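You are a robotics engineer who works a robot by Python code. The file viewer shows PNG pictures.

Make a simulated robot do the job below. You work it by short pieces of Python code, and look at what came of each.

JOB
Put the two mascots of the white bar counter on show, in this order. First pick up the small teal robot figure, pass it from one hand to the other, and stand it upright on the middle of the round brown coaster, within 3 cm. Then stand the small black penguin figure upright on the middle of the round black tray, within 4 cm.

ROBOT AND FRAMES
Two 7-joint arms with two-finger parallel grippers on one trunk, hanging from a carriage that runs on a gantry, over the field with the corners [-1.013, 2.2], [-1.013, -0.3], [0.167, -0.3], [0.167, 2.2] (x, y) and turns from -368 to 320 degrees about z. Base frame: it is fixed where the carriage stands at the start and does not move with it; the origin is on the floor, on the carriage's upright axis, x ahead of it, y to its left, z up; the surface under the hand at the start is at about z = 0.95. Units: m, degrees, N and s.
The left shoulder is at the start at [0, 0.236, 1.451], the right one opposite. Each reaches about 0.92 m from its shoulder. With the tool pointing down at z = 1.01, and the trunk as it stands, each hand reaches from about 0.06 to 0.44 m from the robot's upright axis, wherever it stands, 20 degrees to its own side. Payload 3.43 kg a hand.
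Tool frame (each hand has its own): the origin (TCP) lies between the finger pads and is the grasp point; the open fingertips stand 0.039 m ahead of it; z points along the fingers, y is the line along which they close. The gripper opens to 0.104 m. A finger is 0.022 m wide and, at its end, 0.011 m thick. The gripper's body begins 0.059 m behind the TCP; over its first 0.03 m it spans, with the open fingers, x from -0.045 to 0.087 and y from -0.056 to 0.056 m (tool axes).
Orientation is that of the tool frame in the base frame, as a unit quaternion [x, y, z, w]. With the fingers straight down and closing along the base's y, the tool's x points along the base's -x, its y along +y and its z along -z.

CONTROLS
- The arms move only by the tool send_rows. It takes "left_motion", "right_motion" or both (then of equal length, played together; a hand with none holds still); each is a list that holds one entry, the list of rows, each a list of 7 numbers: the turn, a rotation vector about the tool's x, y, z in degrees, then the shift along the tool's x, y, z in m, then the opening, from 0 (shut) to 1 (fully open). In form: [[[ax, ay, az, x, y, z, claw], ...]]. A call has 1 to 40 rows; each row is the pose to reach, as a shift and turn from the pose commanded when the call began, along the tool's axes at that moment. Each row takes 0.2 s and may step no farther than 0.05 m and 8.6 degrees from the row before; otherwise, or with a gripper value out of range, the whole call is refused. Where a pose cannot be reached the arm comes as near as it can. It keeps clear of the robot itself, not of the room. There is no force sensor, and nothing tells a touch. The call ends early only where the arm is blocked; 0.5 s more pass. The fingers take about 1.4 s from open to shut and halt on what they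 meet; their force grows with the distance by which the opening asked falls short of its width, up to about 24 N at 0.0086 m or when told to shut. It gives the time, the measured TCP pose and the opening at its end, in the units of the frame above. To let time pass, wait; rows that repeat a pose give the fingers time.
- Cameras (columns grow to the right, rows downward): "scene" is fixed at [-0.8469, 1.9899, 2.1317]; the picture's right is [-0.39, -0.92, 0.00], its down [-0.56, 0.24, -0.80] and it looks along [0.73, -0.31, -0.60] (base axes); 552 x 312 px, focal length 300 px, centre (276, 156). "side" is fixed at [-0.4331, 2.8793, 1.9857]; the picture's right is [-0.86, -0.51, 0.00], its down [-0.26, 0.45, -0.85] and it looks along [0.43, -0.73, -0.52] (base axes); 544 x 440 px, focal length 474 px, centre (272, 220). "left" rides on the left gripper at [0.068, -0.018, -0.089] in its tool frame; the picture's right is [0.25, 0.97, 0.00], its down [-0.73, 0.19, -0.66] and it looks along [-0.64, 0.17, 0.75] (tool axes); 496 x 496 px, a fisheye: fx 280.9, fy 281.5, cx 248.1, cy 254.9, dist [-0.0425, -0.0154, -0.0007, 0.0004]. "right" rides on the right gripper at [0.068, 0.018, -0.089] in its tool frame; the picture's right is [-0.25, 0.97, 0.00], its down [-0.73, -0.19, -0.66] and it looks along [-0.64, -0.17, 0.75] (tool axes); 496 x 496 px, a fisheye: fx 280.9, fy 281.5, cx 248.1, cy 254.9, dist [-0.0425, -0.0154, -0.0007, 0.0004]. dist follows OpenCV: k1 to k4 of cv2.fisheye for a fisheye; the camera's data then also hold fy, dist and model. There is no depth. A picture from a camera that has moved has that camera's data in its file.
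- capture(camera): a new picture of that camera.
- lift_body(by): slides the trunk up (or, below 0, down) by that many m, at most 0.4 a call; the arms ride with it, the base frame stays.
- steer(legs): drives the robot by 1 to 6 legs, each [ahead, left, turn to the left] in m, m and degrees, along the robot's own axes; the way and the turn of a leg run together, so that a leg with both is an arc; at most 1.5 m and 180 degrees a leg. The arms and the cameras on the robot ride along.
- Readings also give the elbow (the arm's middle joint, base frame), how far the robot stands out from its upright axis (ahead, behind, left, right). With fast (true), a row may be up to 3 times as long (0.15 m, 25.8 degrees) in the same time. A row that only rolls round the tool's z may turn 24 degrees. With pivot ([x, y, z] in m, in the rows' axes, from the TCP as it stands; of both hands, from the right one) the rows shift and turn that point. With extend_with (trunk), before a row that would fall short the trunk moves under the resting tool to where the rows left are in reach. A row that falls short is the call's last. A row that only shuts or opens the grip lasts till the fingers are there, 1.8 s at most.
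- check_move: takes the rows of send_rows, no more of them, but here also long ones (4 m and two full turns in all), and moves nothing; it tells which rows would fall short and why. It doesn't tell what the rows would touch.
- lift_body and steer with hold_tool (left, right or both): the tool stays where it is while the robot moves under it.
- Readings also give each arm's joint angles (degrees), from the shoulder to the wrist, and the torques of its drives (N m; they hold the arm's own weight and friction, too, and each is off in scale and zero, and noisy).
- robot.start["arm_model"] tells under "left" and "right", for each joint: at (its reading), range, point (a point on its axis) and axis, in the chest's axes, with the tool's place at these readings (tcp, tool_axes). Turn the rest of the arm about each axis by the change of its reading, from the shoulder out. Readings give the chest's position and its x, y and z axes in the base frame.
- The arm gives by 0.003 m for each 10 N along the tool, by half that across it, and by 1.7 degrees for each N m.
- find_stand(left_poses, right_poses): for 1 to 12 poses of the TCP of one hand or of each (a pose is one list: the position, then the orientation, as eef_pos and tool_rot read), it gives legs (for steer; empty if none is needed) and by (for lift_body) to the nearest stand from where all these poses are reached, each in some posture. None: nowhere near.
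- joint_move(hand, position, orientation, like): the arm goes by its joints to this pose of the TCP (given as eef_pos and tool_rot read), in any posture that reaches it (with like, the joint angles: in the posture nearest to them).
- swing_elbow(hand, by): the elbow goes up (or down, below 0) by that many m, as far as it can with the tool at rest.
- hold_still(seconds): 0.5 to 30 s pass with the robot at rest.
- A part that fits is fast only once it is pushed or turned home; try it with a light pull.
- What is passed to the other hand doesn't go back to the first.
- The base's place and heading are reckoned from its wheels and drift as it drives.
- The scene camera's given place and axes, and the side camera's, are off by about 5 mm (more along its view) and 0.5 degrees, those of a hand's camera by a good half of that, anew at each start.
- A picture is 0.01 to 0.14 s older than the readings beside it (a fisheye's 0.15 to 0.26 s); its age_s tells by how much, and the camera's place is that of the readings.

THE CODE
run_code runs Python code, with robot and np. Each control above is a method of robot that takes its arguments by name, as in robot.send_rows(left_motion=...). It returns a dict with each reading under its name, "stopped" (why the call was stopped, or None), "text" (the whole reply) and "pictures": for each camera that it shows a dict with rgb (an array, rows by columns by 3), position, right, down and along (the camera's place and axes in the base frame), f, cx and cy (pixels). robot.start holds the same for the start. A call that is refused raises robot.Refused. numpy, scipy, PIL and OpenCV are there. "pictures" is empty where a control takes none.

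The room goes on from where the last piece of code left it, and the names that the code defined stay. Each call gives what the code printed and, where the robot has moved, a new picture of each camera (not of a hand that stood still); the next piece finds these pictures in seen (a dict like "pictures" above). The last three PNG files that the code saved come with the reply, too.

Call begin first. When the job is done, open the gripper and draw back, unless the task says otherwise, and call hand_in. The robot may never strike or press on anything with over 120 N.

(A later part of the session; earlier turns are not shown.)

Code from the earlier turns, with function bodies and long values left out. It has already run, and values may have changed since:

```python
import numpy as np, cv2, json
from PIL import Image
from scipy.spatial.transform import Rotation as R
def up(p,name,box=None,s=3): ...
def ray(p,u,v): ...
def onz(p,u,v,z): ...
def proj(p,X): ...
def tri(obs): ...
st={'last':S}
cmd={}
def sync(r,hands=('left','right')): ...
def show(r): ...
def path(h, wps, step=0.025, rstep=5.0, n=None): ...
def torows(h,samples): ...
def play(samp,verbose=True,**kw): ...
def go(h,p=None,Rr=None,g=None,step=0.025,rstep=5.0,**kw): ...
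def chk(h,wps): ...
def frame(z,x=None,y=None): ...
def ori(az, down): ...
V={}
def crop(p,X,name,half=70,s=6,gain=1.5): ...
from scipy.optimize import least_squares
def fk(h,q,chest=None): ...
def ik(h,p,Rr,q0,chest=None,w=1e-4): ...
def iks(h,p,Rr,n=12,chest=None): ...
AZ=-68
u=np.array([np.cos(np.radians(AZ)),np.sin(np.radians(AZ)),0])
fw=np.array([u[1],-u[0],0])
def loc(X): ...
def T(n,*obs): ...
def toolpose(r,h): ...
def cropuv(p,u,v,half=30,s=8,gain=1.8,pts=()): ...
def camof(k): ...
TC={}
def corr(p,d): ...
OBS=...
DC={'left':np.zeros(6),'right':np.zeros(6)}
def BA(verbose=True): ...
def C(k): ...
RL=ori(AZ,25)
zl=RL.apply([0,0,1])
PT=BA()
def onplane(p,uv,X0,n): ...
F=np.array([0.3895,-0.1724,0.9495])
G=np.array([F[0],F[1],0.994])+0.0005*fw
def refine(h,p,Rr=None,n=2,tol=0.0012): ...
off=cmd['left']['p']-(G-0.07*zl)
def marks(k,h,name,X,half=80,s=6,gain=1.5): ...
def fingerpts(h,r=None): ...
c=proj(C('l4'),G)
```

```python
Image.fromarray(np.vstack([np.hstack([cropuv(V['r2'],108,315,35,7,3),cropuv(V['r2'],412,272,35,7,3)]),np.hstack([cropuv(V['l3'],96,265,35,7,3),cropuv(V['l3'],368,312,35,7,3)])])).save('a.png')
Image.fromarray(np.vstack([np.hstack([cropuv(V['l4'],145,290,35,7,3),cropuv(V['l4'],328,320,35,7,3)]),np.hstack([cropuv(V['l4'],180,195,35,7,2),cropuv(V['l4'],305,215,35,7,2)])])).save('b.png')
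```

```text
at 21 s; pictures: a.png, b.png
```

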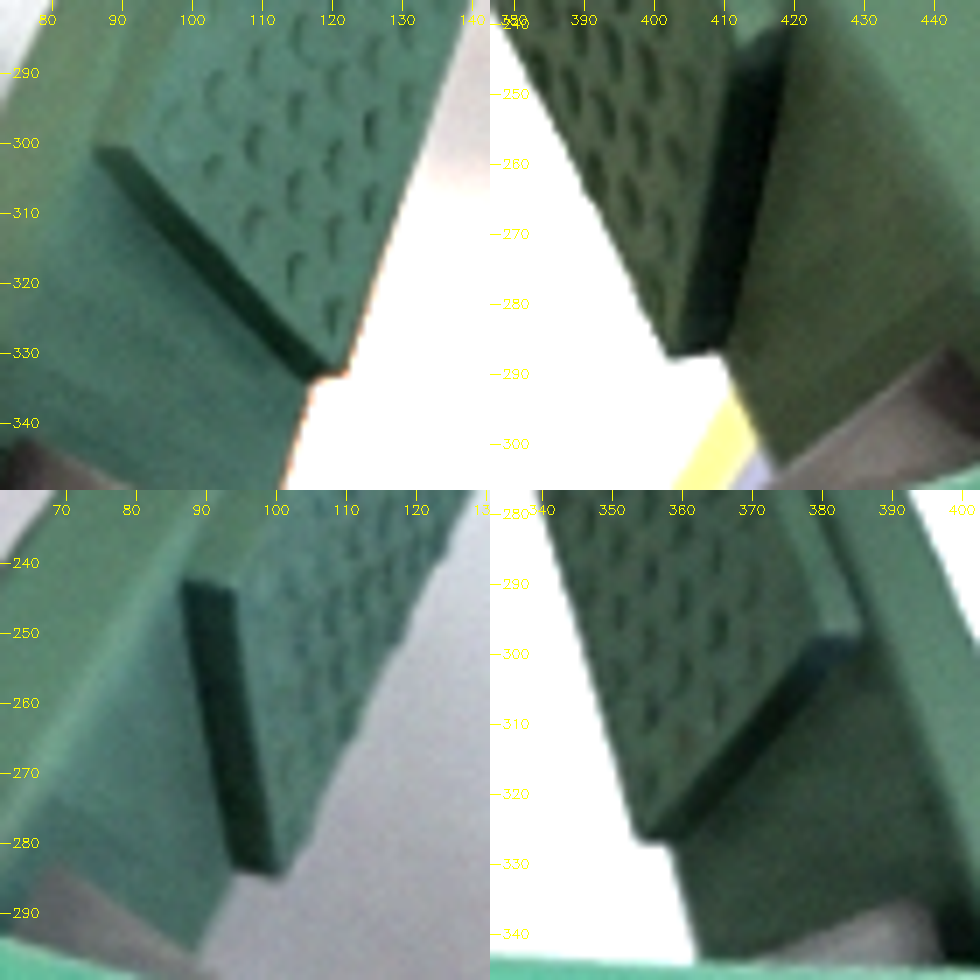

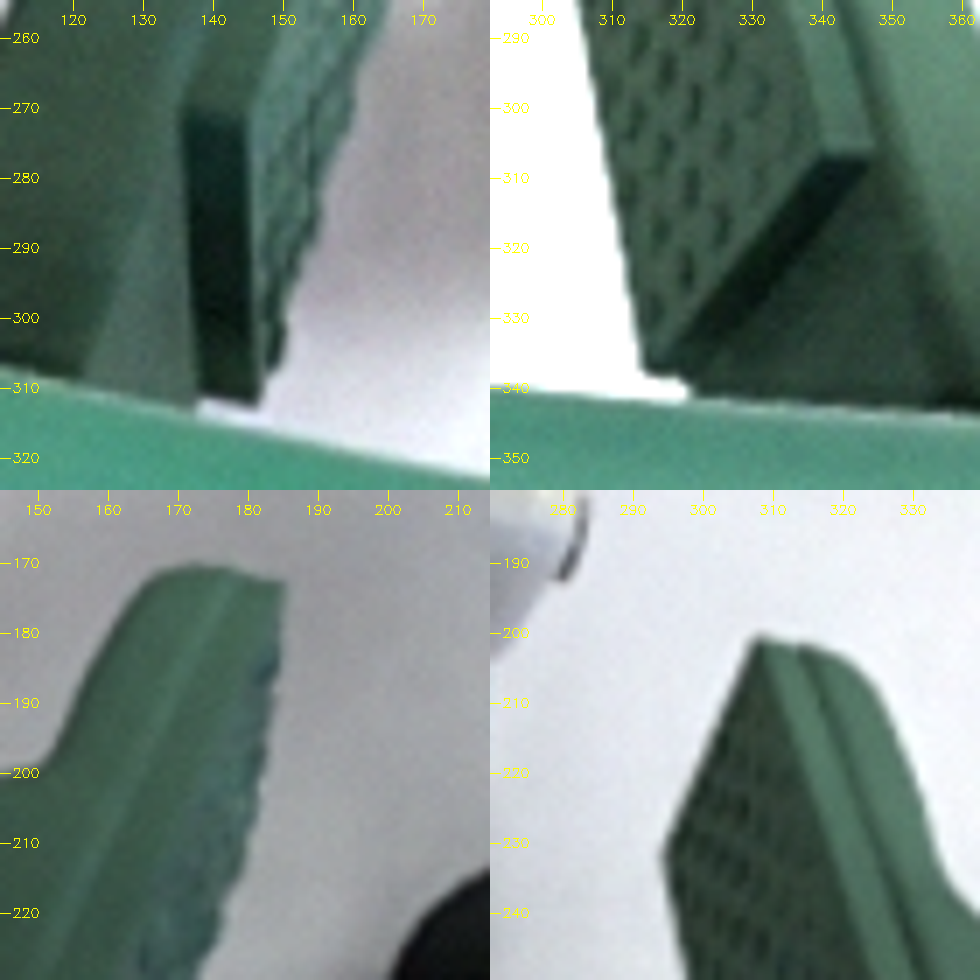

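```python
OBS['ball']['l4']=(270,146.7);OBS['ear+y']['l4']=(256,196);OBS['stem']['l4']=(264,160.5);OBS['base']['l4']=(230.5,239.5);OBS['hand+y']['l4']=(251.8,247.5)
OBS['ball']['r3']=(286.2,303.2);OBS['hand-y']['r3']=(286.2,247);OBS['stem']['r3']=(285.3,295.8);OBS['base']['r3']=(278.4,242)
FO=[('right',.104,-1,-1,'t',(158.6,230.6)),('right',.104,1,-1,'t',(143,199.5)),('right',.104,-1,1,'t',(348,189)),('right',.104,1,1,'t',(344.3,151.5)),
('left',.104,-1,-1,'t',(148,194)),('left',.104,1,-1,'t',(150.5,160.3)),('left',.104,-1,1,'t',(324,232)),('left',.104,1,1,'t',(338,202.8)),
('right',.104,1,-1,'b',(91.5,300.7)),('right',.104,-1,-1,'b',(121.5,333)),('right',.104,1,1,'b',(412.3,247)),('right',.104,-1,1,'b',(402.5,288)),
('left',.104,1,-1,'b',(94,244)),('left',.104,-1,-1,'b',(100.3,285)),('left',.104,1,1,'b',(380,298)),('left',.104,-1,1,'b',(353.7,326.5)),
('left',.0623,1,-1,'t',(185.4,172.7)),('left',.0623,1,1,'t',(307.8,200.3)),('left',.0623,-1,1,'t',(294.2,231.7)),
('left',.0623,1,-1,'b',(145,272)),('left',.0623,-1,-1,'b',(146.3,313)),('left',.0623,1,1,'b',(340.3,306.7)),('left',.0623,-1,1,'b',(314.8,338))]
lp4=toolpose(st['last'],'left')
XO=[('r3',lp4,.0623,-1,-1,'t',(249.7,269.7)),('r3',lp4,.0623,-1,1,'t',(311,257.7))]
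DV={}
def BA2(verbose=True):
    names=list(OBS); keys=sorted({k for n in names for k in OBS[n]}); X0=[tri([(V[k],*uv) for k,uv in OBS[n].items()])[0] for n in names]
    nk=len(keys)
    def f(x):
        d={'left':x[:6],'right':x[6:12]}; zt,zb,hx,dw,dz=x[12:17]; res=[(zt-.039)/.01,(hx-.011)/.001,dw/.003,dz/.005]
        dv={k:x[17+6*i:23+6*i] for i,k in enumerate(keys)}; X=x[17+6*nk:].reshape(-1,3)
        for h in d: res+=list(d[h][:3]/np.radians(.3))+list(d[h][3:]/[.003,.003,.004])
        for k in dv: res+=list(dv[k][:3]/np.radians(.15))+list(dv[k][3:]/.0007)
        fp=lambda w,sx,sy,e: np.array([sx*hx,sy*(w+dw)/2,(zt if e=='t' else zb)+dz*(.104-w)/.042])
        for h,w,sx,sy,e,uv in FO: res+=list((proj(corr(TC[h],d[h]),fp(w,sx,sy,e))-uv)/1.0)
        cams={k:corr(V[k],d[camof(k)]+dv[k]) for k in keys}
        for k,(p,Rr),w,sx,sy,e,uv in XO: res+=list((proj(cams[k],p+Rr.apply(fp(w,sx,sy,e)))-uv)/1.5)
        for i,n in enumerate(names):
            for k,uv in OBS[n].items(): res+=list((proj(cams[k],X[i])-uv)/0.7)
        return np.array(res)
    s=least_squares(f,np.r_[np.zeros(12),.039,-.03,.011,0,0,np.zeros(6*nk),np.ravel(X0)],x_scale=0.003,loss='soft_l1',max_nfev=30)
    DC['left'],DC['right']=s.x[:6],s.x[6:12]
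    for i,k in enumerate(keys): DV[k]=s.x[17+6*i:23+6*i]
    PT={n:s.x[17+6*nk:].reshape(-1,3)[i] for i,n in enumerate(names)}
    if verbose:
        for h in DC: print(h,np.degrees(DC[h][:3]),DC[h][3:]*1000)
        print('zt,zb,hx,dw,dz',s.x[12:17]); print('rms',np.sqrt(np.mean(s.fun**2)),'max',abs(s.fun).max())
        o=4+12+6*nk; print(np.round(s.fun[o:o+2*len(FO)+2*len(XO)],1))
        for n in PT: print(n,PT[n],loc(PT[n]))
    return PT
def C(k): return corr(V[k],DC[camof(k)]+DV.get(k,0))
PT=BA2()
```

```text
left [-0.1287  0.0733 -0.0429] [ 3.57    0.0675 -8.4086]
right [-0.0218  0.1582  0.0573] [1.5576 1.5578 3.573 ]
zt,zb,hx,dw,dz [ 0.0375 -0.0317  0.0104  0.0017 -0.0076]
rms 0.7000330012438555 max 5.227342664899993
[-0.3 -0.7 -0.3  0.2  0.3 -0.5  0.7  0.4 -0.2 -0.4  0.2  0.   0.3 -0.5
  0.3  0.6  0.   0.4  0.2  1.  -0.6 -5.2  0.   0.9 -0.3 -0.4  0.1 -0.1
 -0.3 -0.8  0.1  1.   0.3  0.1 -0.1  0.5  0.1 -0.3  0.1  0.4 -0.1 -0.5
 -0.2 -0.3 -0.2  0.6  1.1 -0.5  0.  -0.2]
ball [ 0.3893 -0.1729  1.0391] [0.0003 0.0004 1.0391]
base [ 0.3891 -0.1736  0.9524] [0.001  0.0009 0.9524]
hand-y [ 0.3876 -0.1926  0.9841] [0.018  0.0093 0.9841]
hand+y [ 0.3745 -0.1602  0.9835] [-0.0169  0.0093  0.9835]
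ear+y [ 0.3844 -0.1608  1.0223] [-0.0126  0.0004  1.0223]
st1 [ 0.5169 -0.3969  0.9482] [ 0.2559 -0.0341  0.9482]
st2 [ 0.554  -0.3831  0.9495] [ 0.257  -0.0736  0.9495]
stem [ 0.3893 -0.1729  1.0305] [0.0003 0.0004 1.0305]
at 21 s; pictures: none, as the robot has not moved
```

```python
r=play({'right':path('right',[(None,None,0.17)],n=1)},verbose=False); r=robot.hold_still(seconds=0.5); st['last']=r; print(r['right_width'])
V['rg1']=robot.capture(camera='right')['pictures']['right']
r=play({'right':path('right',[(None,None,0.42)],n=1)},verbose=False); r=robot.hold_still(seconds=0.5); st['last']=r; print(r['right_width'])
V['rg2']=robot.capture(camera='right')['pictures']['right']
Image.fromarray(cropuv(V['rg1'],260,265,95,6,2.2)).save('a.png')
Image.fromarray(cropuv(V['rg2'],260,265,95,6,2.2)).save('b.png')
```

```text
0.0179
0.0439
at 25 s; pictures: scene, right, side, a.png, b.png
```

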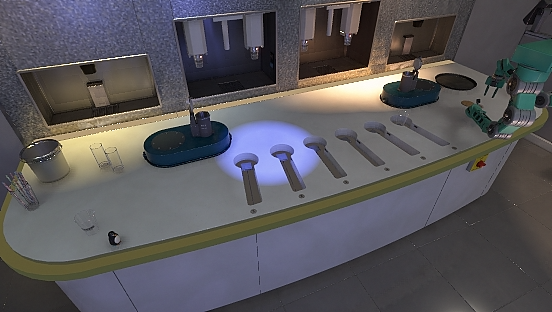

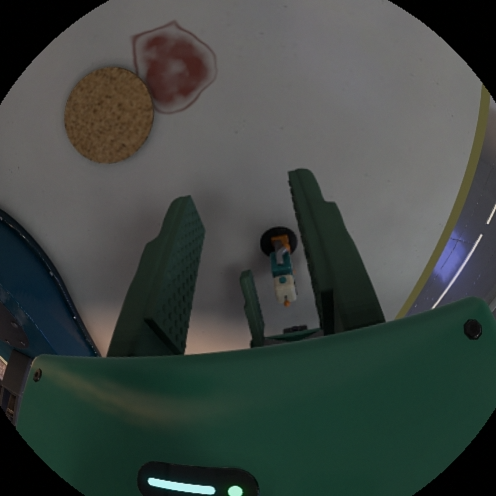

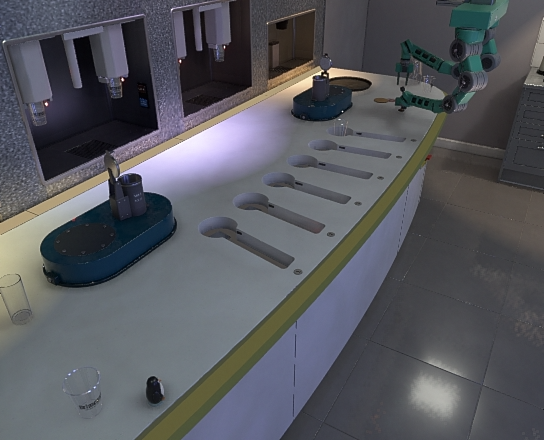

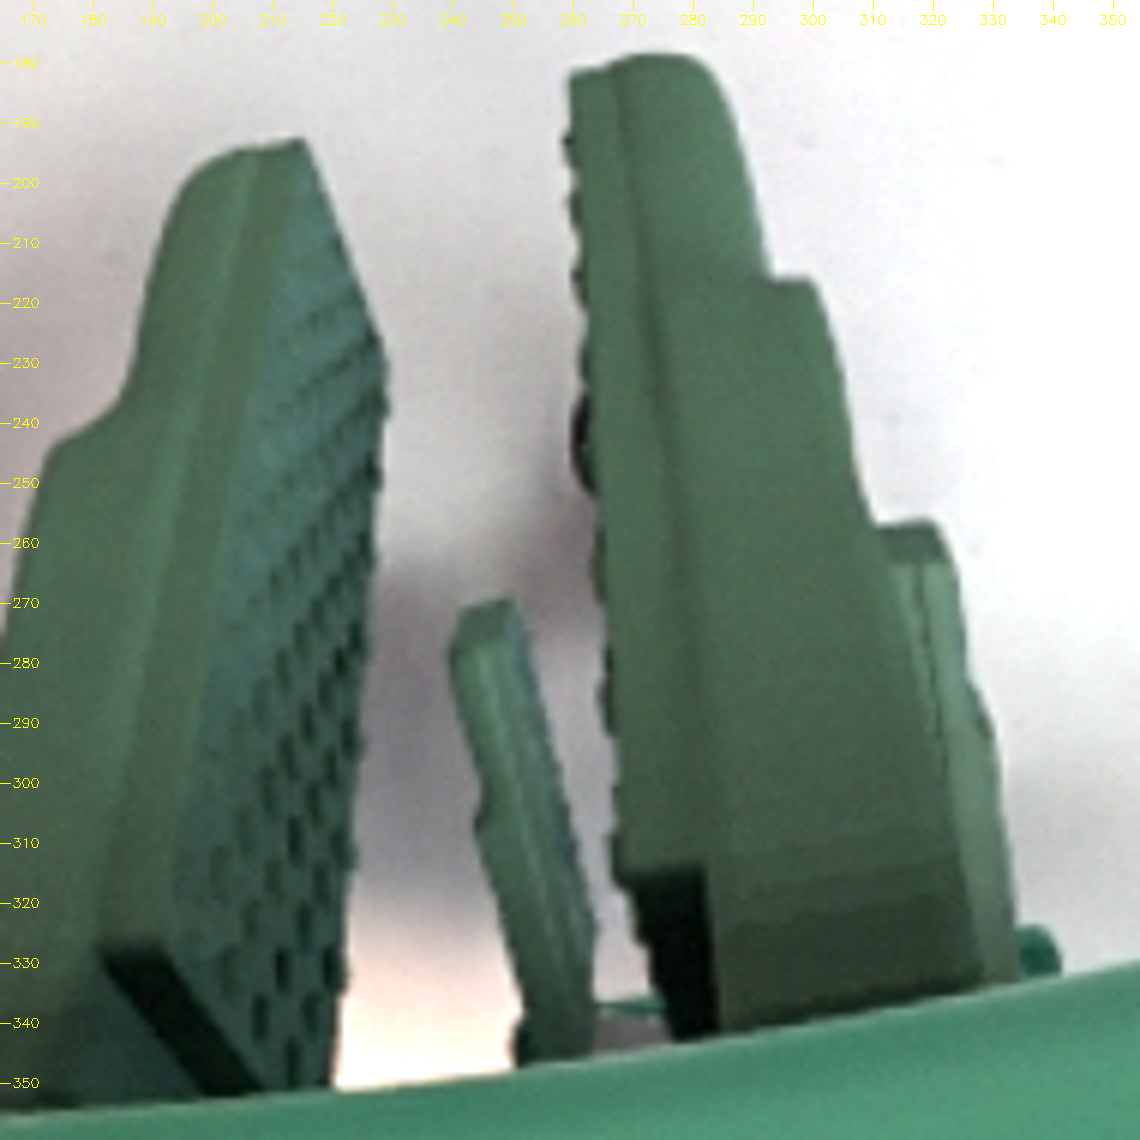

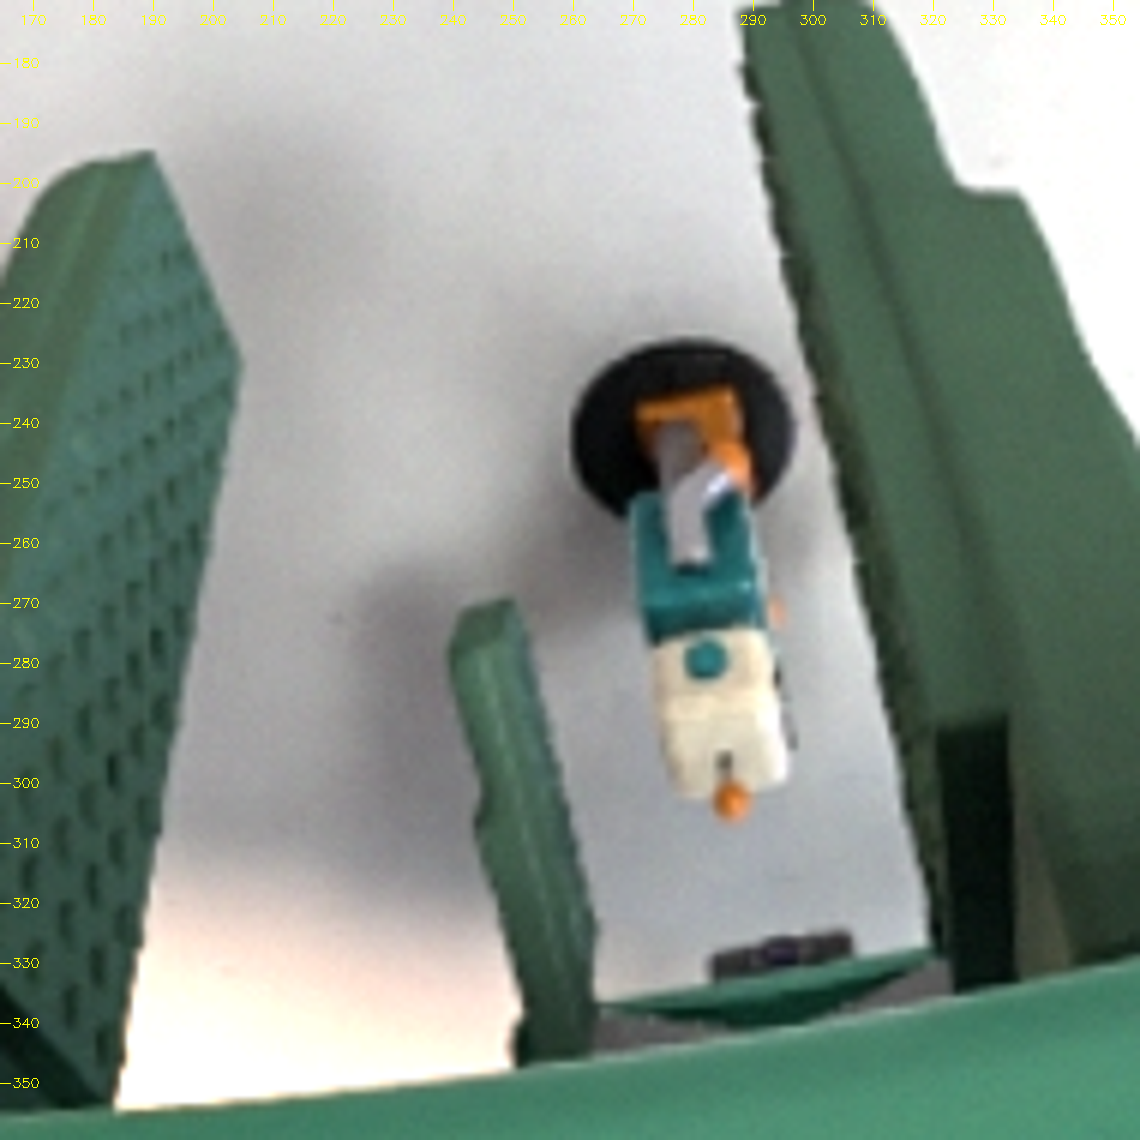

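```python
c=corr(TC['right'],DC['right'])
for w,L in((.0179,[('t-',(215.2,192.3)),('t+',(259.3,181.3)),('b-',(191.7,327.3)),('b+',(270,315.5))]),(.0439,[('t-',(190,194.4)),('t+',(287.3,171)),('b+',(320.7,291))]),(.104,[('t-',(143,199.5)),('t+',(344.3,151.5)),('b-',(91.5,300.7)),('b+',(412.3,247))])):
    for n,uv in L: print(w,n,onplane(c,uv,np.array([.0104,0,0]),np.array([1.,0,0])))
c=corr(TC['left'],DC['left'])
for n,uv in [('t-',(185.4,172.7)),('t+',(307.8,200.3)),('b-',(145,272)),('b+',(340.3,306.7))]: print(n,onplane(c,uv,np.array([.0104,0,0]),np.array([1.,0,0])))
p,Rr=toolpose(st['last'],'left')
for n in PT: print(n,Rr.inv().apply(PT[n]-p))
```

```text
0.0179 t- [ 0.0104 -0.0101  0.0225]
0.0179 t+ [0.0104 0.0098 0.023 ]
0.0179 b- [ 0.0104 -0.0101 -0.0469]
0.0179 b+ [ 0.0104  0.0099 -0.0467]
0.0439 t- [ 0.0104 -0.023   0.0271]
0.0439 t+ [0.0104 0.0227 0.0274]
0.0439 b+ [ 0.0104  0.0229 -0.0421]
0.104 t- [ 0.0104 -0.0527  0.0377]
0.104 t+ [0.0104 0.0527 0.0382]
0.104 b- [ 0.0104 -0.0529 -0.0316]
0.104 b+ [ 0.0104  0.052  -0.0338]
t- [ 0.0104 -0.0322  0.03  ]
t+ [0.0104 0.0322 0.0306]
b- [ 0.0104 -0.0321 -0.0391]
b+ [ 0.0104  0.0321 -0.0394]
ball [0.0417 0.0002 0.0091]
base [-0.0365  0.0004  0.0465]
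hand-y [-0.0006  0.0089  0.0484]
hand+y [-0.016   0.0089  0.0171]
ear+y [0.021  0.0001 0.0045]
st1 [ 0.0679 -0.0345  0.279 ]
st2 [ 0.0697 -0.0741  0.2794]
stem [0.0339 0.0001 0.0127]
at 25 s; pictures: none, as the robot has not moved
```

```python
tgt=G-0.012*zl
r=go('left',cmd['left']['p']+0.016*zl,step=0.005,verbose=False)
refine('left',tgt)
r=play({'left':path('left',[(None,None,0.4),(None,None,0.33),(None,None,0.27)],n=2)},verbose=False)
V['l5']=robot.capture(camera='left')['pictures']['left'];V['r4']=robot.capture(camera='right')['pictures']['right']
show(r)
Image.fromarray(cropuv(V['l5'],250,225,90,5,1.8)).save('a.png')
Image.fromarray(cropuv(V['r4'],280,270,60,7,1.8)).save('b.png')
```

```text
left err [ 0.0005 -0.0014 -0.0011]
left [0.3855, -0.1639, 0.998] [0.7, -0.471, 0.444, 0.301] w 0.0284 q [-35.0, -28.9, 49.2, 62.4, 67.8, -42.1, 124.6] elbow [0.0124, 0.2289, 1.1729]
right [0.4422, -0.2953, 1.1095] [0.829, -0.56, -0.001, 0.002] w 0.0439 q [7.5, -25.9, 76.8, 58.2, 125.4, 140.7, 5.9] elbow [0.0768, -0.2475, 1.2349]
t 29.4 base [-0.0001, -0.0044, -0.1] chest [-0.0009, -0.0003, 1.4547] stopped None
at 29 s; pictures: scene, left, side, a.png, b.png
```

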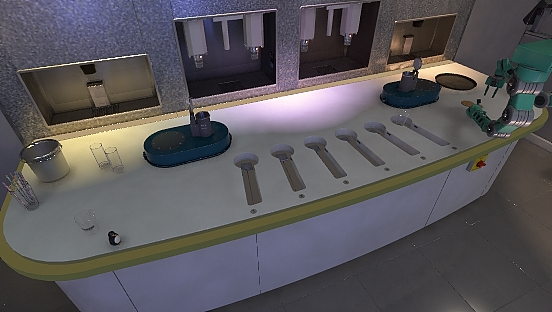

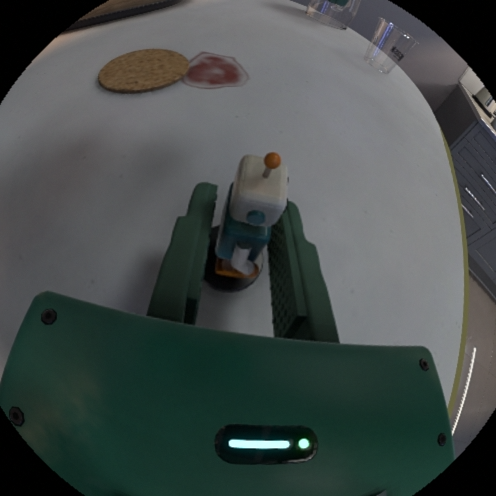

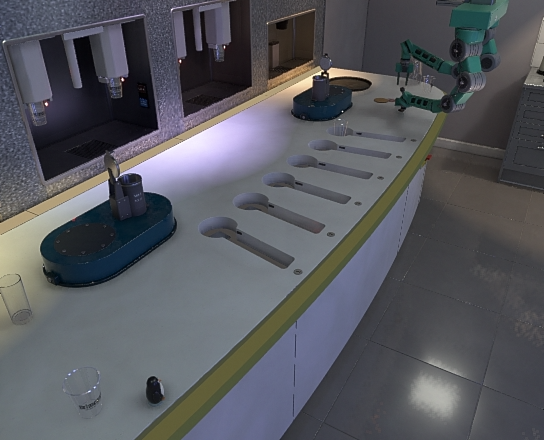

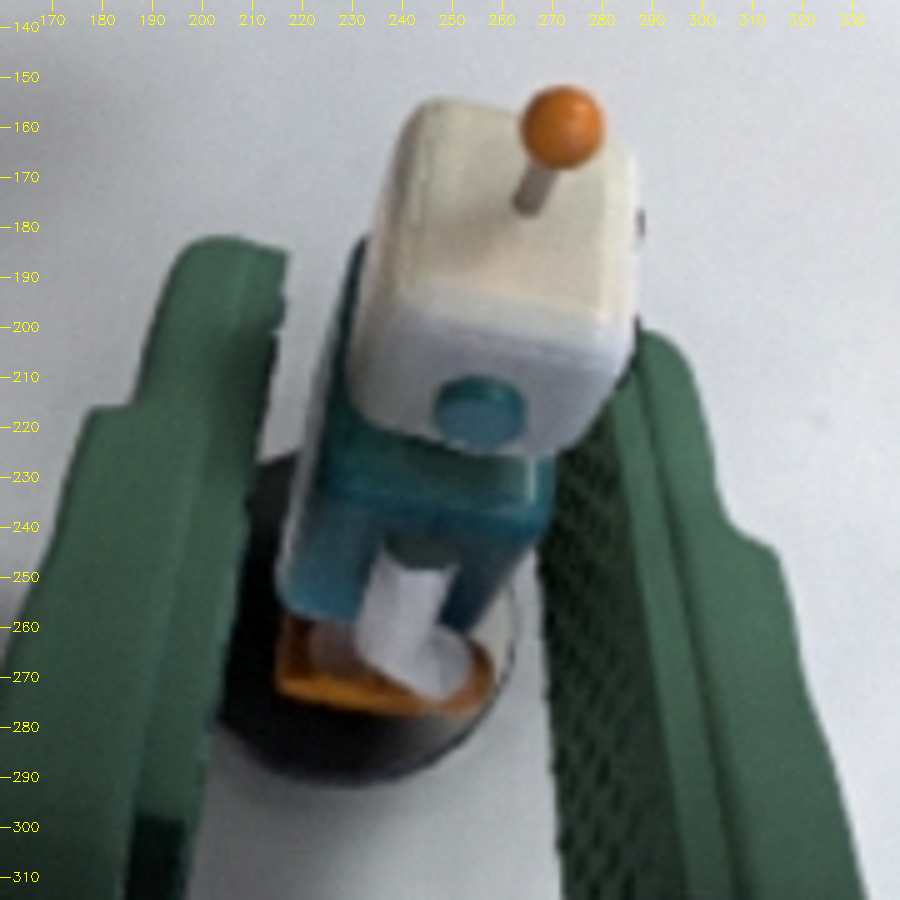

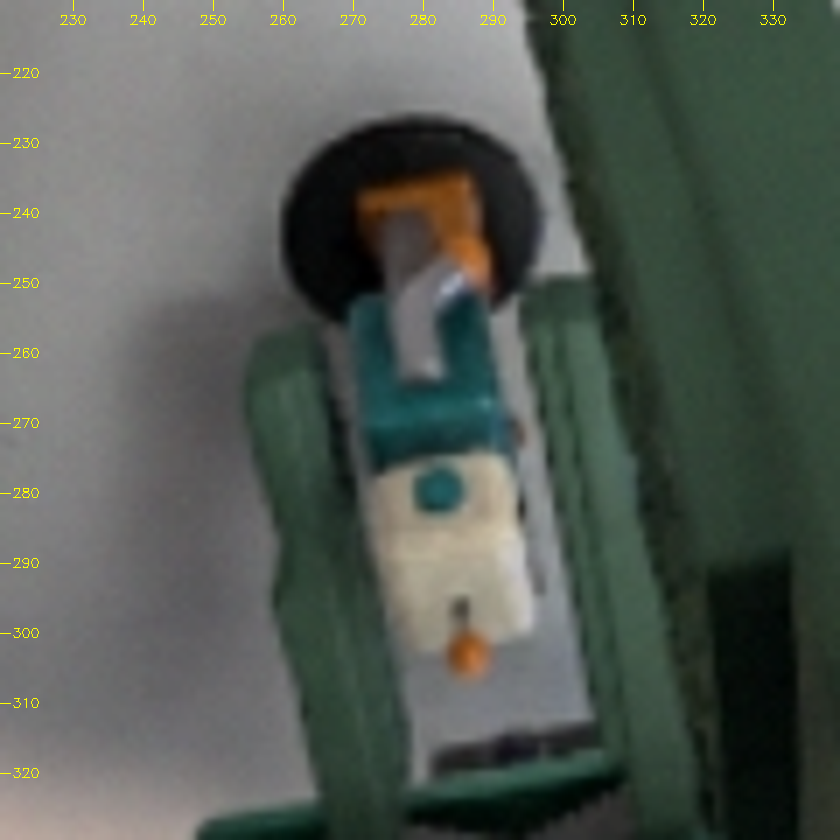

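```python
r=play({'left':path('left',[(cmd['left']['p']+[0,0,.0015],None,None)],n=2)},verbose=False)
r=play({'left':path('left',[(None,None,0.22),(None,None,0.17),(None,None,0.12),(None,None,0.0)],n=2)})
GR1=toolpose(r,'left')
V['l6']=robot.capture(camera='left')['pictures']['left'];V['r5']=robot.capture(camera='right')['pictures']['right']
Image.fromarray(cropuv(V['l6'],250,225,90,5,1.8)).save('a.png')
Image.fromarray(cropuv(V['r5'],280,270,60,7,1.8)).save('b.png')
```

```text
left [0.3855, -0.1634, 0.9999] [0.7, -0.471, 0.444, 0.3] w 0.0201 q [-35.0, -29.1, 49.5, 62.6, 67.5, -42.3, 125.0] elbow [0.0096, 0.2301, 1.1771]
right [0.4422, -0.2953, 1.1095] [0.829, -0.56, -0.001, 0.002] w 0.0439 q [7.5, -25.9, 76.8, 58.2, 125.4, 140.7, 5.9] elbow [0.0768, -0.2475, 1.2349]
t 33.2 base [-0.0001, -0.0044, -0.1] chest [-0.0009, -0.0003, 1.4547] stopped None
at 33 s; pictures: scene, left, side, a.png, b.png
```

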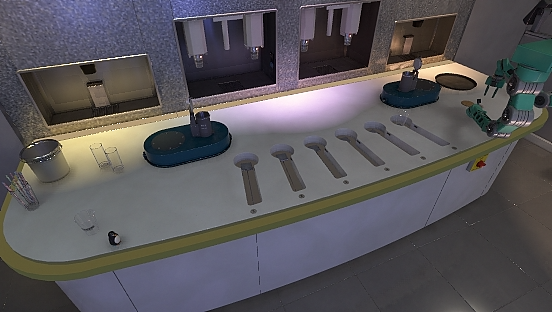

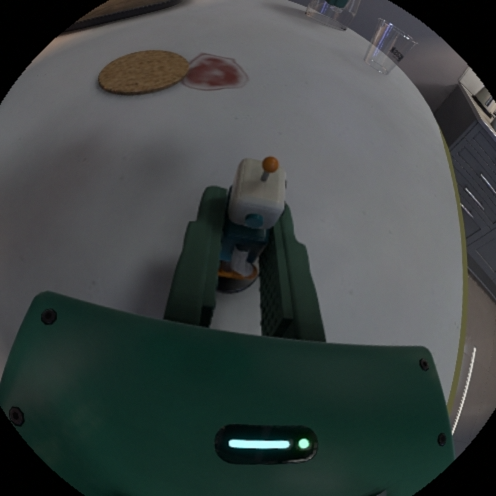

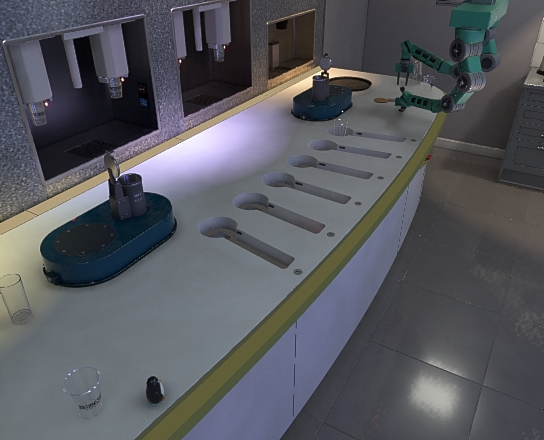

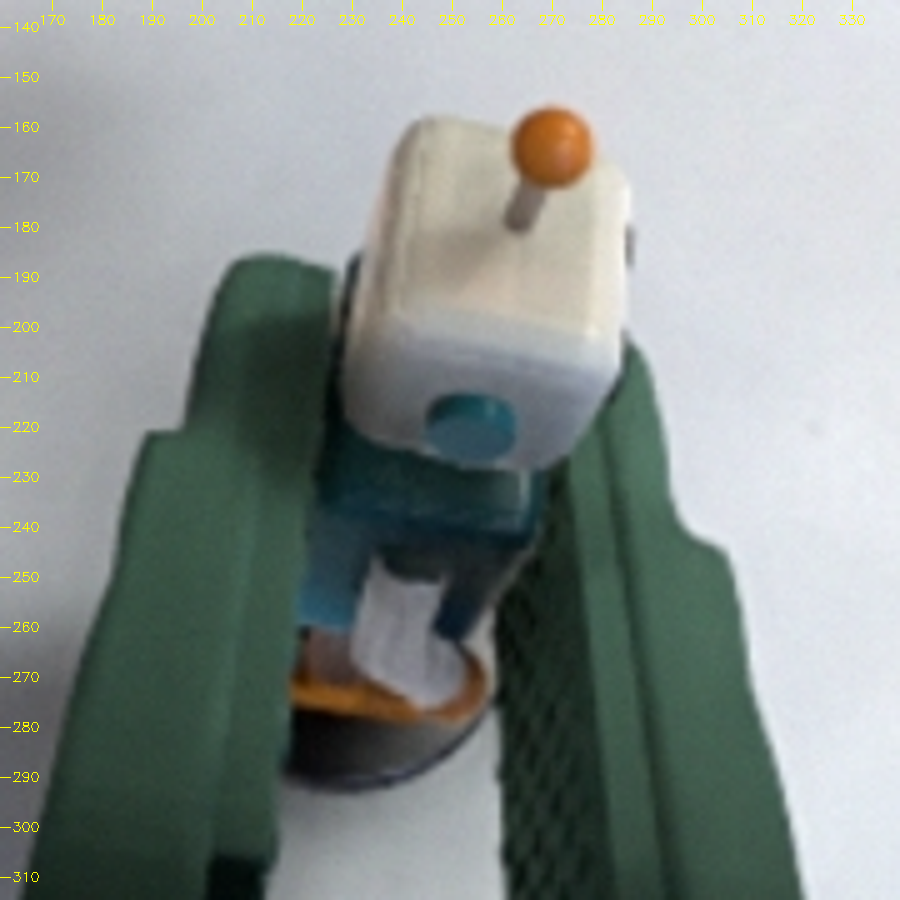

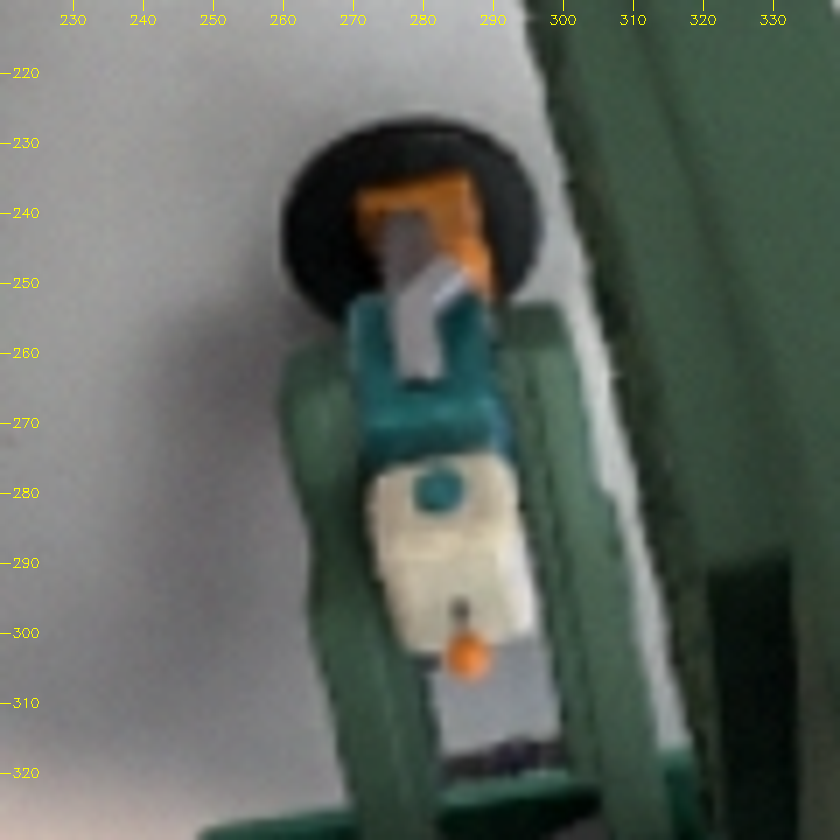

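```python
pl=cmd['left']['p']
s=path('left',[(pl+[0,0,.01],None,None)],n=3); cmd_b=dict(cmd['left']); cmd['left']=dict(p=pl+[0,0,.01],R=cmd_b['R'],g=0.0)
s+=path('left',[(pl+[0,0,.07],None,None)],step=0.01); cmd['left']=cmd_b
r=play({'left':s,'right':path('right',[(None,None,0.6)],n=1)})
V['l7']=robot.capture(camera='left')['pictures']['left'];V['r6']=robot.capture(camera='right')['pictures']['right']
Image.fromarray(cropuv(V['l7'],250,225,90,5,1.8)).save('a.png')
Image.fromarray(cropuv(V['r6'],280,310,60,7,1.8)).save('b.png')
```

```text
left [0.3869, -0.1626, 1.0687] [0.699, -0.472, 0.444, 0.302] w 0.0201 q [-34.9, -34.9, 58.2, 68.1, 60.9, -48.5, 137.4] elbow [0.0057, 0.2318, 1.1865]
right [0.4421, -0.2953, 1.1094] [0.829, -0.56, -0.001, 0.002] w 0.062 q [7.5, -25.9, 76.8, 58.2, 125.4, 140.7, 5.9] elbow [0.0768, -0.2475, 1.2349]
t 35.7 base [-0.0001, -0.0044, -0.1] chest [-0.0009, -0.0003, 1.4546] stopped None
at 36 s; pictures: scene, right, left, side, a.png, b.png
```

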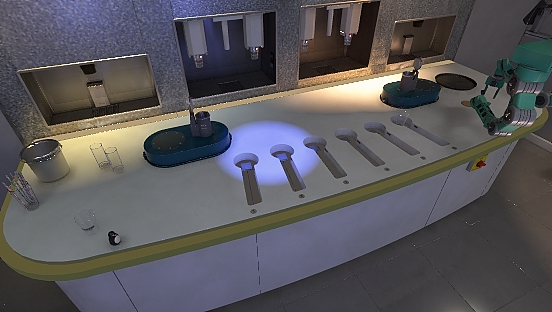

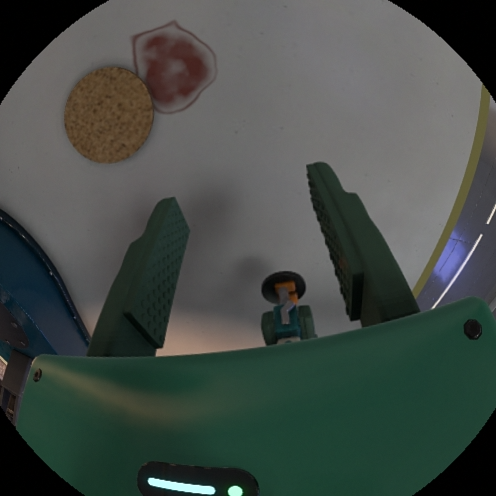

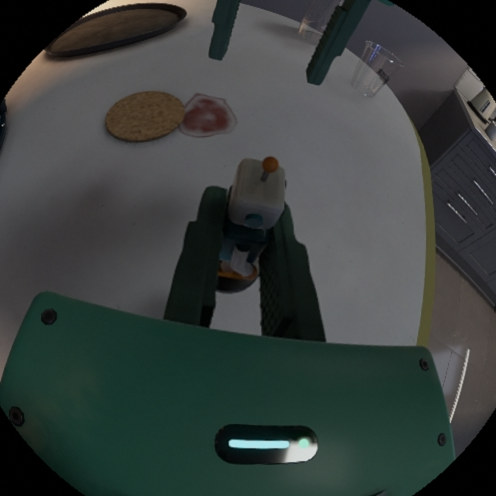

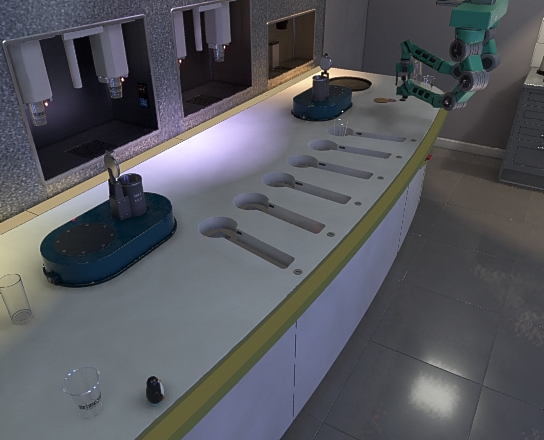

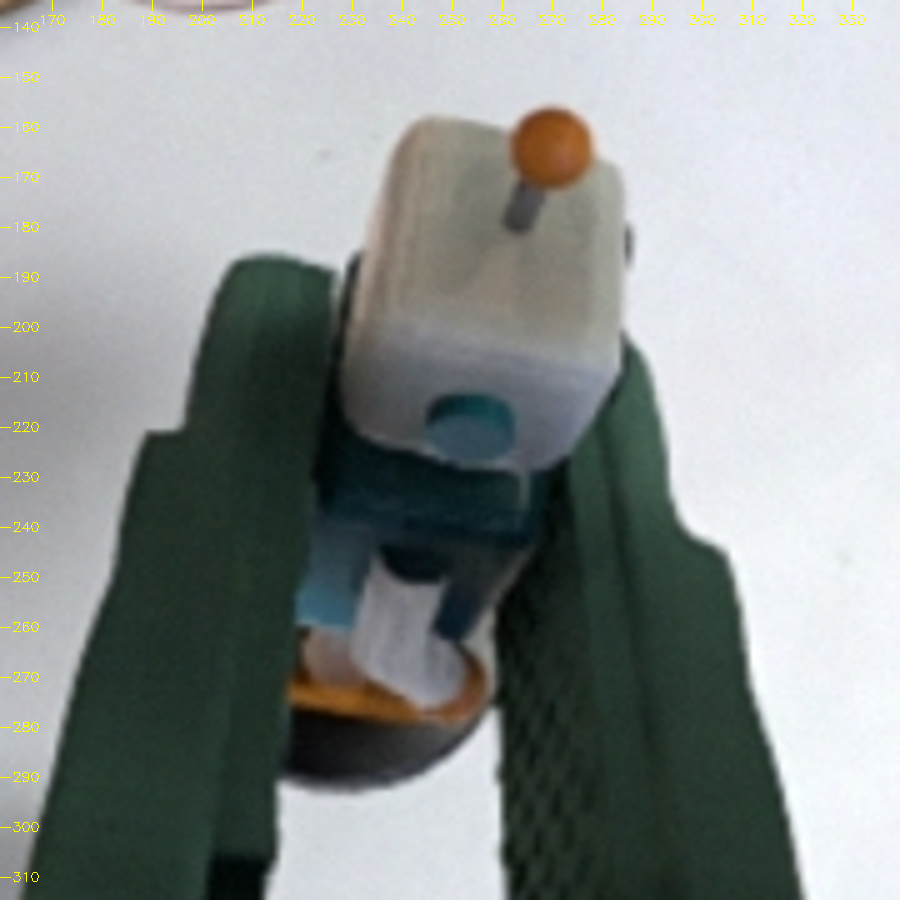

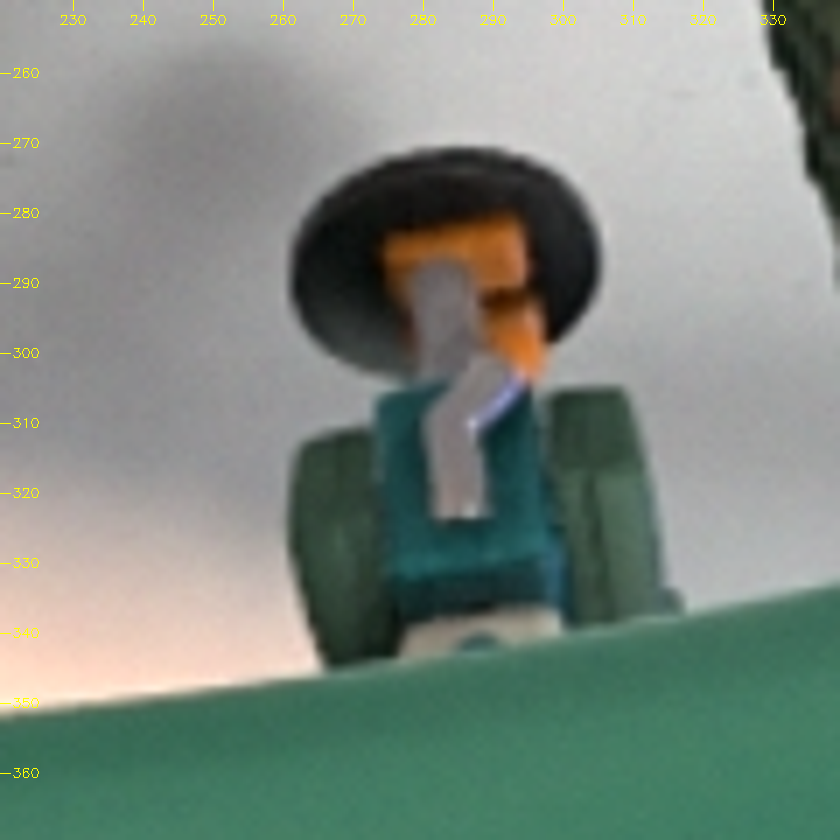

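```python
def carried(X,h='left',GR=None):
    p0,R0=GR or GR1; p,Rr=toolpose(st['last'],h); return p+Rr.apply(R0.inv().apply(X-p0))
RR=ori(AZ,125); zr=RR.apply([0,0,1]); print(RR.as_matrix())
H0=np.array([0.3893,-0.1729,1.0155])  # where the closed tips' middle should be (figure on the table)
Ht=carried(H0); print(Ht)
gR=Ht-0.0235*zr
wps=[(gR-0.09*zr,RR),(gR-0.04*zr,RR),(gR,RR)]
print(chk('right',wps))
q=st['last']['right_joint angles']
for p,o in wps:
    q,e=ik('right',p,o,q); print(np.round(p,3),np.round(q),round(e,4))
```

```text
[[ 0.3069 -0.9272 -0.2149]
 [-0.7595 -0.3746  0.5318]
 [-0.5736  0.     -0.8192]]
[ 0.3907 -0.1721  1.0843]
right hand would fall short: row 1 (row 1: joint 3, 6 at its end (1 is at the shoulder); short by 0.027 m and 10.0 degrees; another posture of the arm reaches the last pose; with extend_with the robot looks for a place from which the rows are in reach)
[ 0.415 -0.232  1.177] [ 13. -26.  95.  36. 140. 164.  -6.] 0.0182
[ 0.404 -0.206  1.136] [ 11. -29.  92.  38. 140. 163.  -4.] 0.0
[ 0.396 -0.185  1.104] [  8. -33.  90.  41. 151. 150.   7.] 0.0
at 36 s; pictures: scene, side
```

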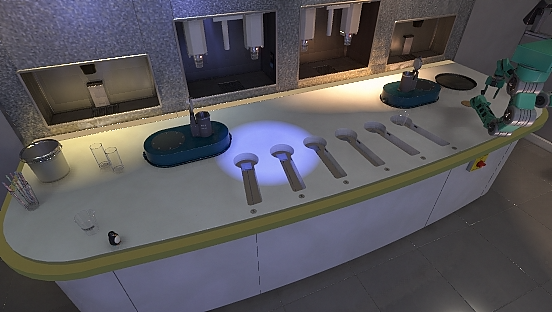

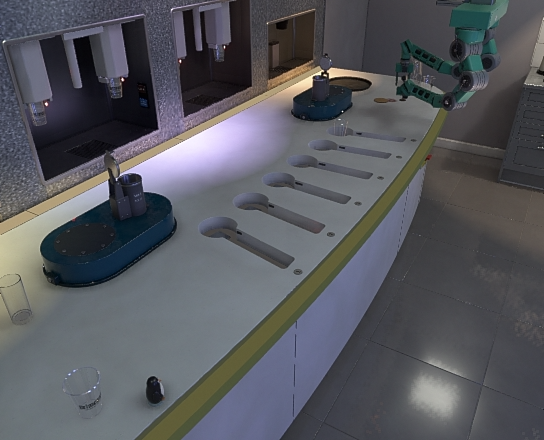

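```python
CO=np.array([0.578,-0.306,0.954])
for az in(-85,-95):
    Rz=R.from_euler('z',az-AZ,degrees=True)
    Hn=np.array([0.40,-0.15,Ht[2]])
    pL=Hn+Rz.apply(np.array(st['last']['left_eef_pos'])-Ht); oL=ori(az,25)
    q,e=ik('left',pL,oL,st['last']['left_joint angles']); print('L',az,np.round(pL,3),np.round(q),round(e,4))
    q,e=ik('left',pL-0.1*oL.apply([0,0,1]),oL,q); print('L back',np.round(q),round(e,4))
    oR=ori(az,125); z_=oR.apply([0,0,1]); q=st['last']['right_joint angles']
    for p in (Hn-0.09*z_,Hn-0.0235*z_,CO+[0,0,.12]-0.0235*z_,CO+[0,0,.066]-0.0235*z_):
        q,e=ik('right',p,oR,q); print('  R',np.round(p,3),np.round(q),round(e,4))
# things near the coaster
crop(C('l2'),[0.45,-0.7,1.0],'a.png',half=60,s=7,gain=2)
print('glass1',tri([(C('l2'),337,100),(C('r0'),47,245)]))
```

```text
L -85 [ 0.399 -0.14   1.069] [-25. -26.  58.  58.  82. -74. 125.] 0.0
L back [-14. -37.  64.  70.  89. -91. 131.] 0.0
  R [ 0.404 -0.201  1.158] [ 12. -30.  76.  66. 147. 161.  18.] 0.0
  R [ 0.401 -0.163  1.104] [  7. -33.  72.  66. 162. 141.  35.] 0.0
  R [ 0.579 -0.319  1.093] [ 19.  32.  35.  27. 163. 135.  21.] 0.0
  R [ 0.579 -0.319  1.039] [ 19.  45.  -5.  51. 164. 133.  22.] 0.0
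L -95 [ 0.401 -0.14   1.069] [-23. -17.  55.  53.  89. -87. 124.] 0.0
L back [ -12.  -24.   59.   61.   97. -104.  132.] 0.0
  R [ 0.396 -0.201  1.158] [ 13. -33.  69.  79. 155. 152.  35.] 0.0
  R [ 0.399 -0.163  1.104] [  7. -27.  52.  86. 164. 139.  47.] 0.0
  R [ 0.577 -0.319  1.093] [ 20.  29.  21.  51. 164. 137.  32.] 0.0
  R [ 0.577 -0.319  1.039] [ 19.  44. -13.  66. 164. 132.  33.] 0.0101
a.png origin 251 4 scale 7
glass1 (array([ 0.3469, -0.6538,  0.9617]), [0.00452813590491312, 0.004528135904913279])
at 36 s; pictures: a.png
```

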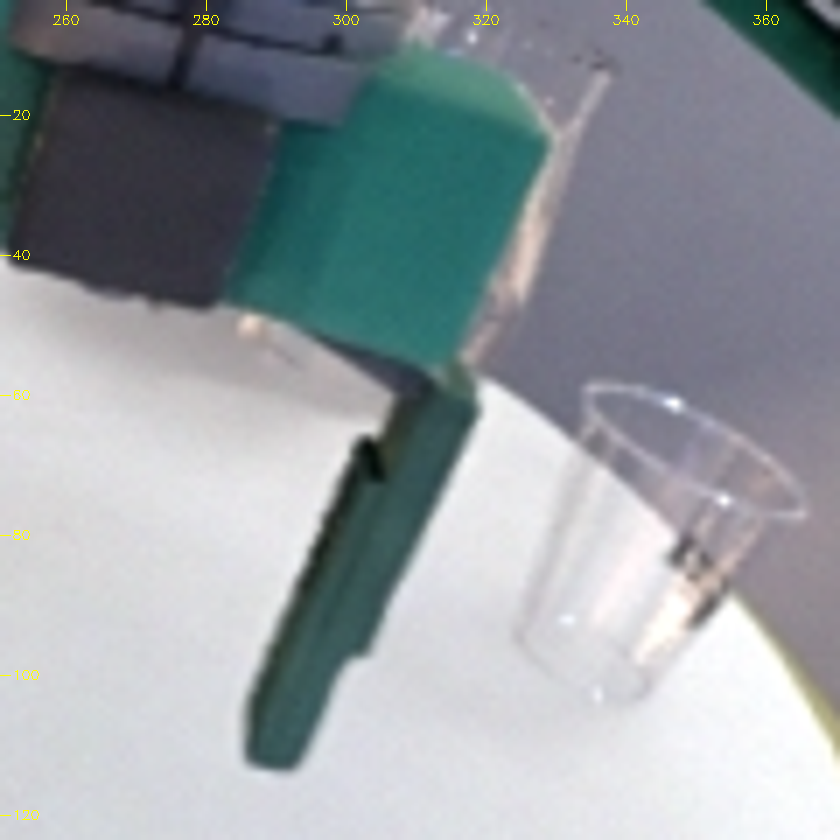

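```python
AZ2=-76
Rz=R.from_euler('z',AZ2-AZ,degrees=True)
pL=Ht+Rz.apply(cmd['left']['p']-Ht)
r=go('left',pL,ori(AZ2,25),rstep=2,verbose=False)
RR=ori(AZ2,125); zr=RR.apply([0,0,1]); u2=Rz.apply(u); fw2=Rz.apply(fw)
H0=np.array([0.3893,-0.1729,1.0175])-0.0025*u
Ht=carried(H0); gR=Ht-0.0235*zr; print(Ht,gR)
so=gR+0.06*u2+[0,0,0.025]
wps=[(so,RR),(gR+0.02*u2+[0,0,0.015],RR),(gR,RR)]
t=chk('right',wps);print(t)
if t.startswith('every'):
    r=go('right',so,RR,step=0.01,rstep=3)
    V['r7']=robot.capture(camera='right')['pictures']['right'];V['l8']=robot.capture(camera='left')['pictures']['left']
    c=proj(C('r7'),Ht)
    Image.fromarray(cropuv(V['r7'],c[0],c[1]-20,80,6,1.8,[proj(C('r7'),carried(PT[n])) for n in('ball','stem','base','hand-y')])).save('a.png')
```

```text
[ 0.3911 -0.1714  1.0862] [ 0.3944 -0.1844  1.1055]
every row is in reach
left [0.3877, -0.1617, 1.0691] [0.665, -0.519, 0.423, 0.331] w 0.0201 q [-31.6, -30.5, 56.7, 65.4, 71.0, -59.1, 130.9] elbow [0.0163, 0.2226, 1.1852]
right [0.4084, -0.2422, 1.1295] [0.751, -0.588, -0.238, -0.184] w 0.062 q [16.0, -27.2, 83.6, 47.4, 139.0, 165.0, -2.4] elbow [0.0783, -0.2567, 1.2515]
t 39.5 base [-0.0001, -0.0044, -0.1] chest [-0.0009, -0.0003, 1.4547] stopped None
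at 40 s; pictures: scene, right, left, side, a.png
```

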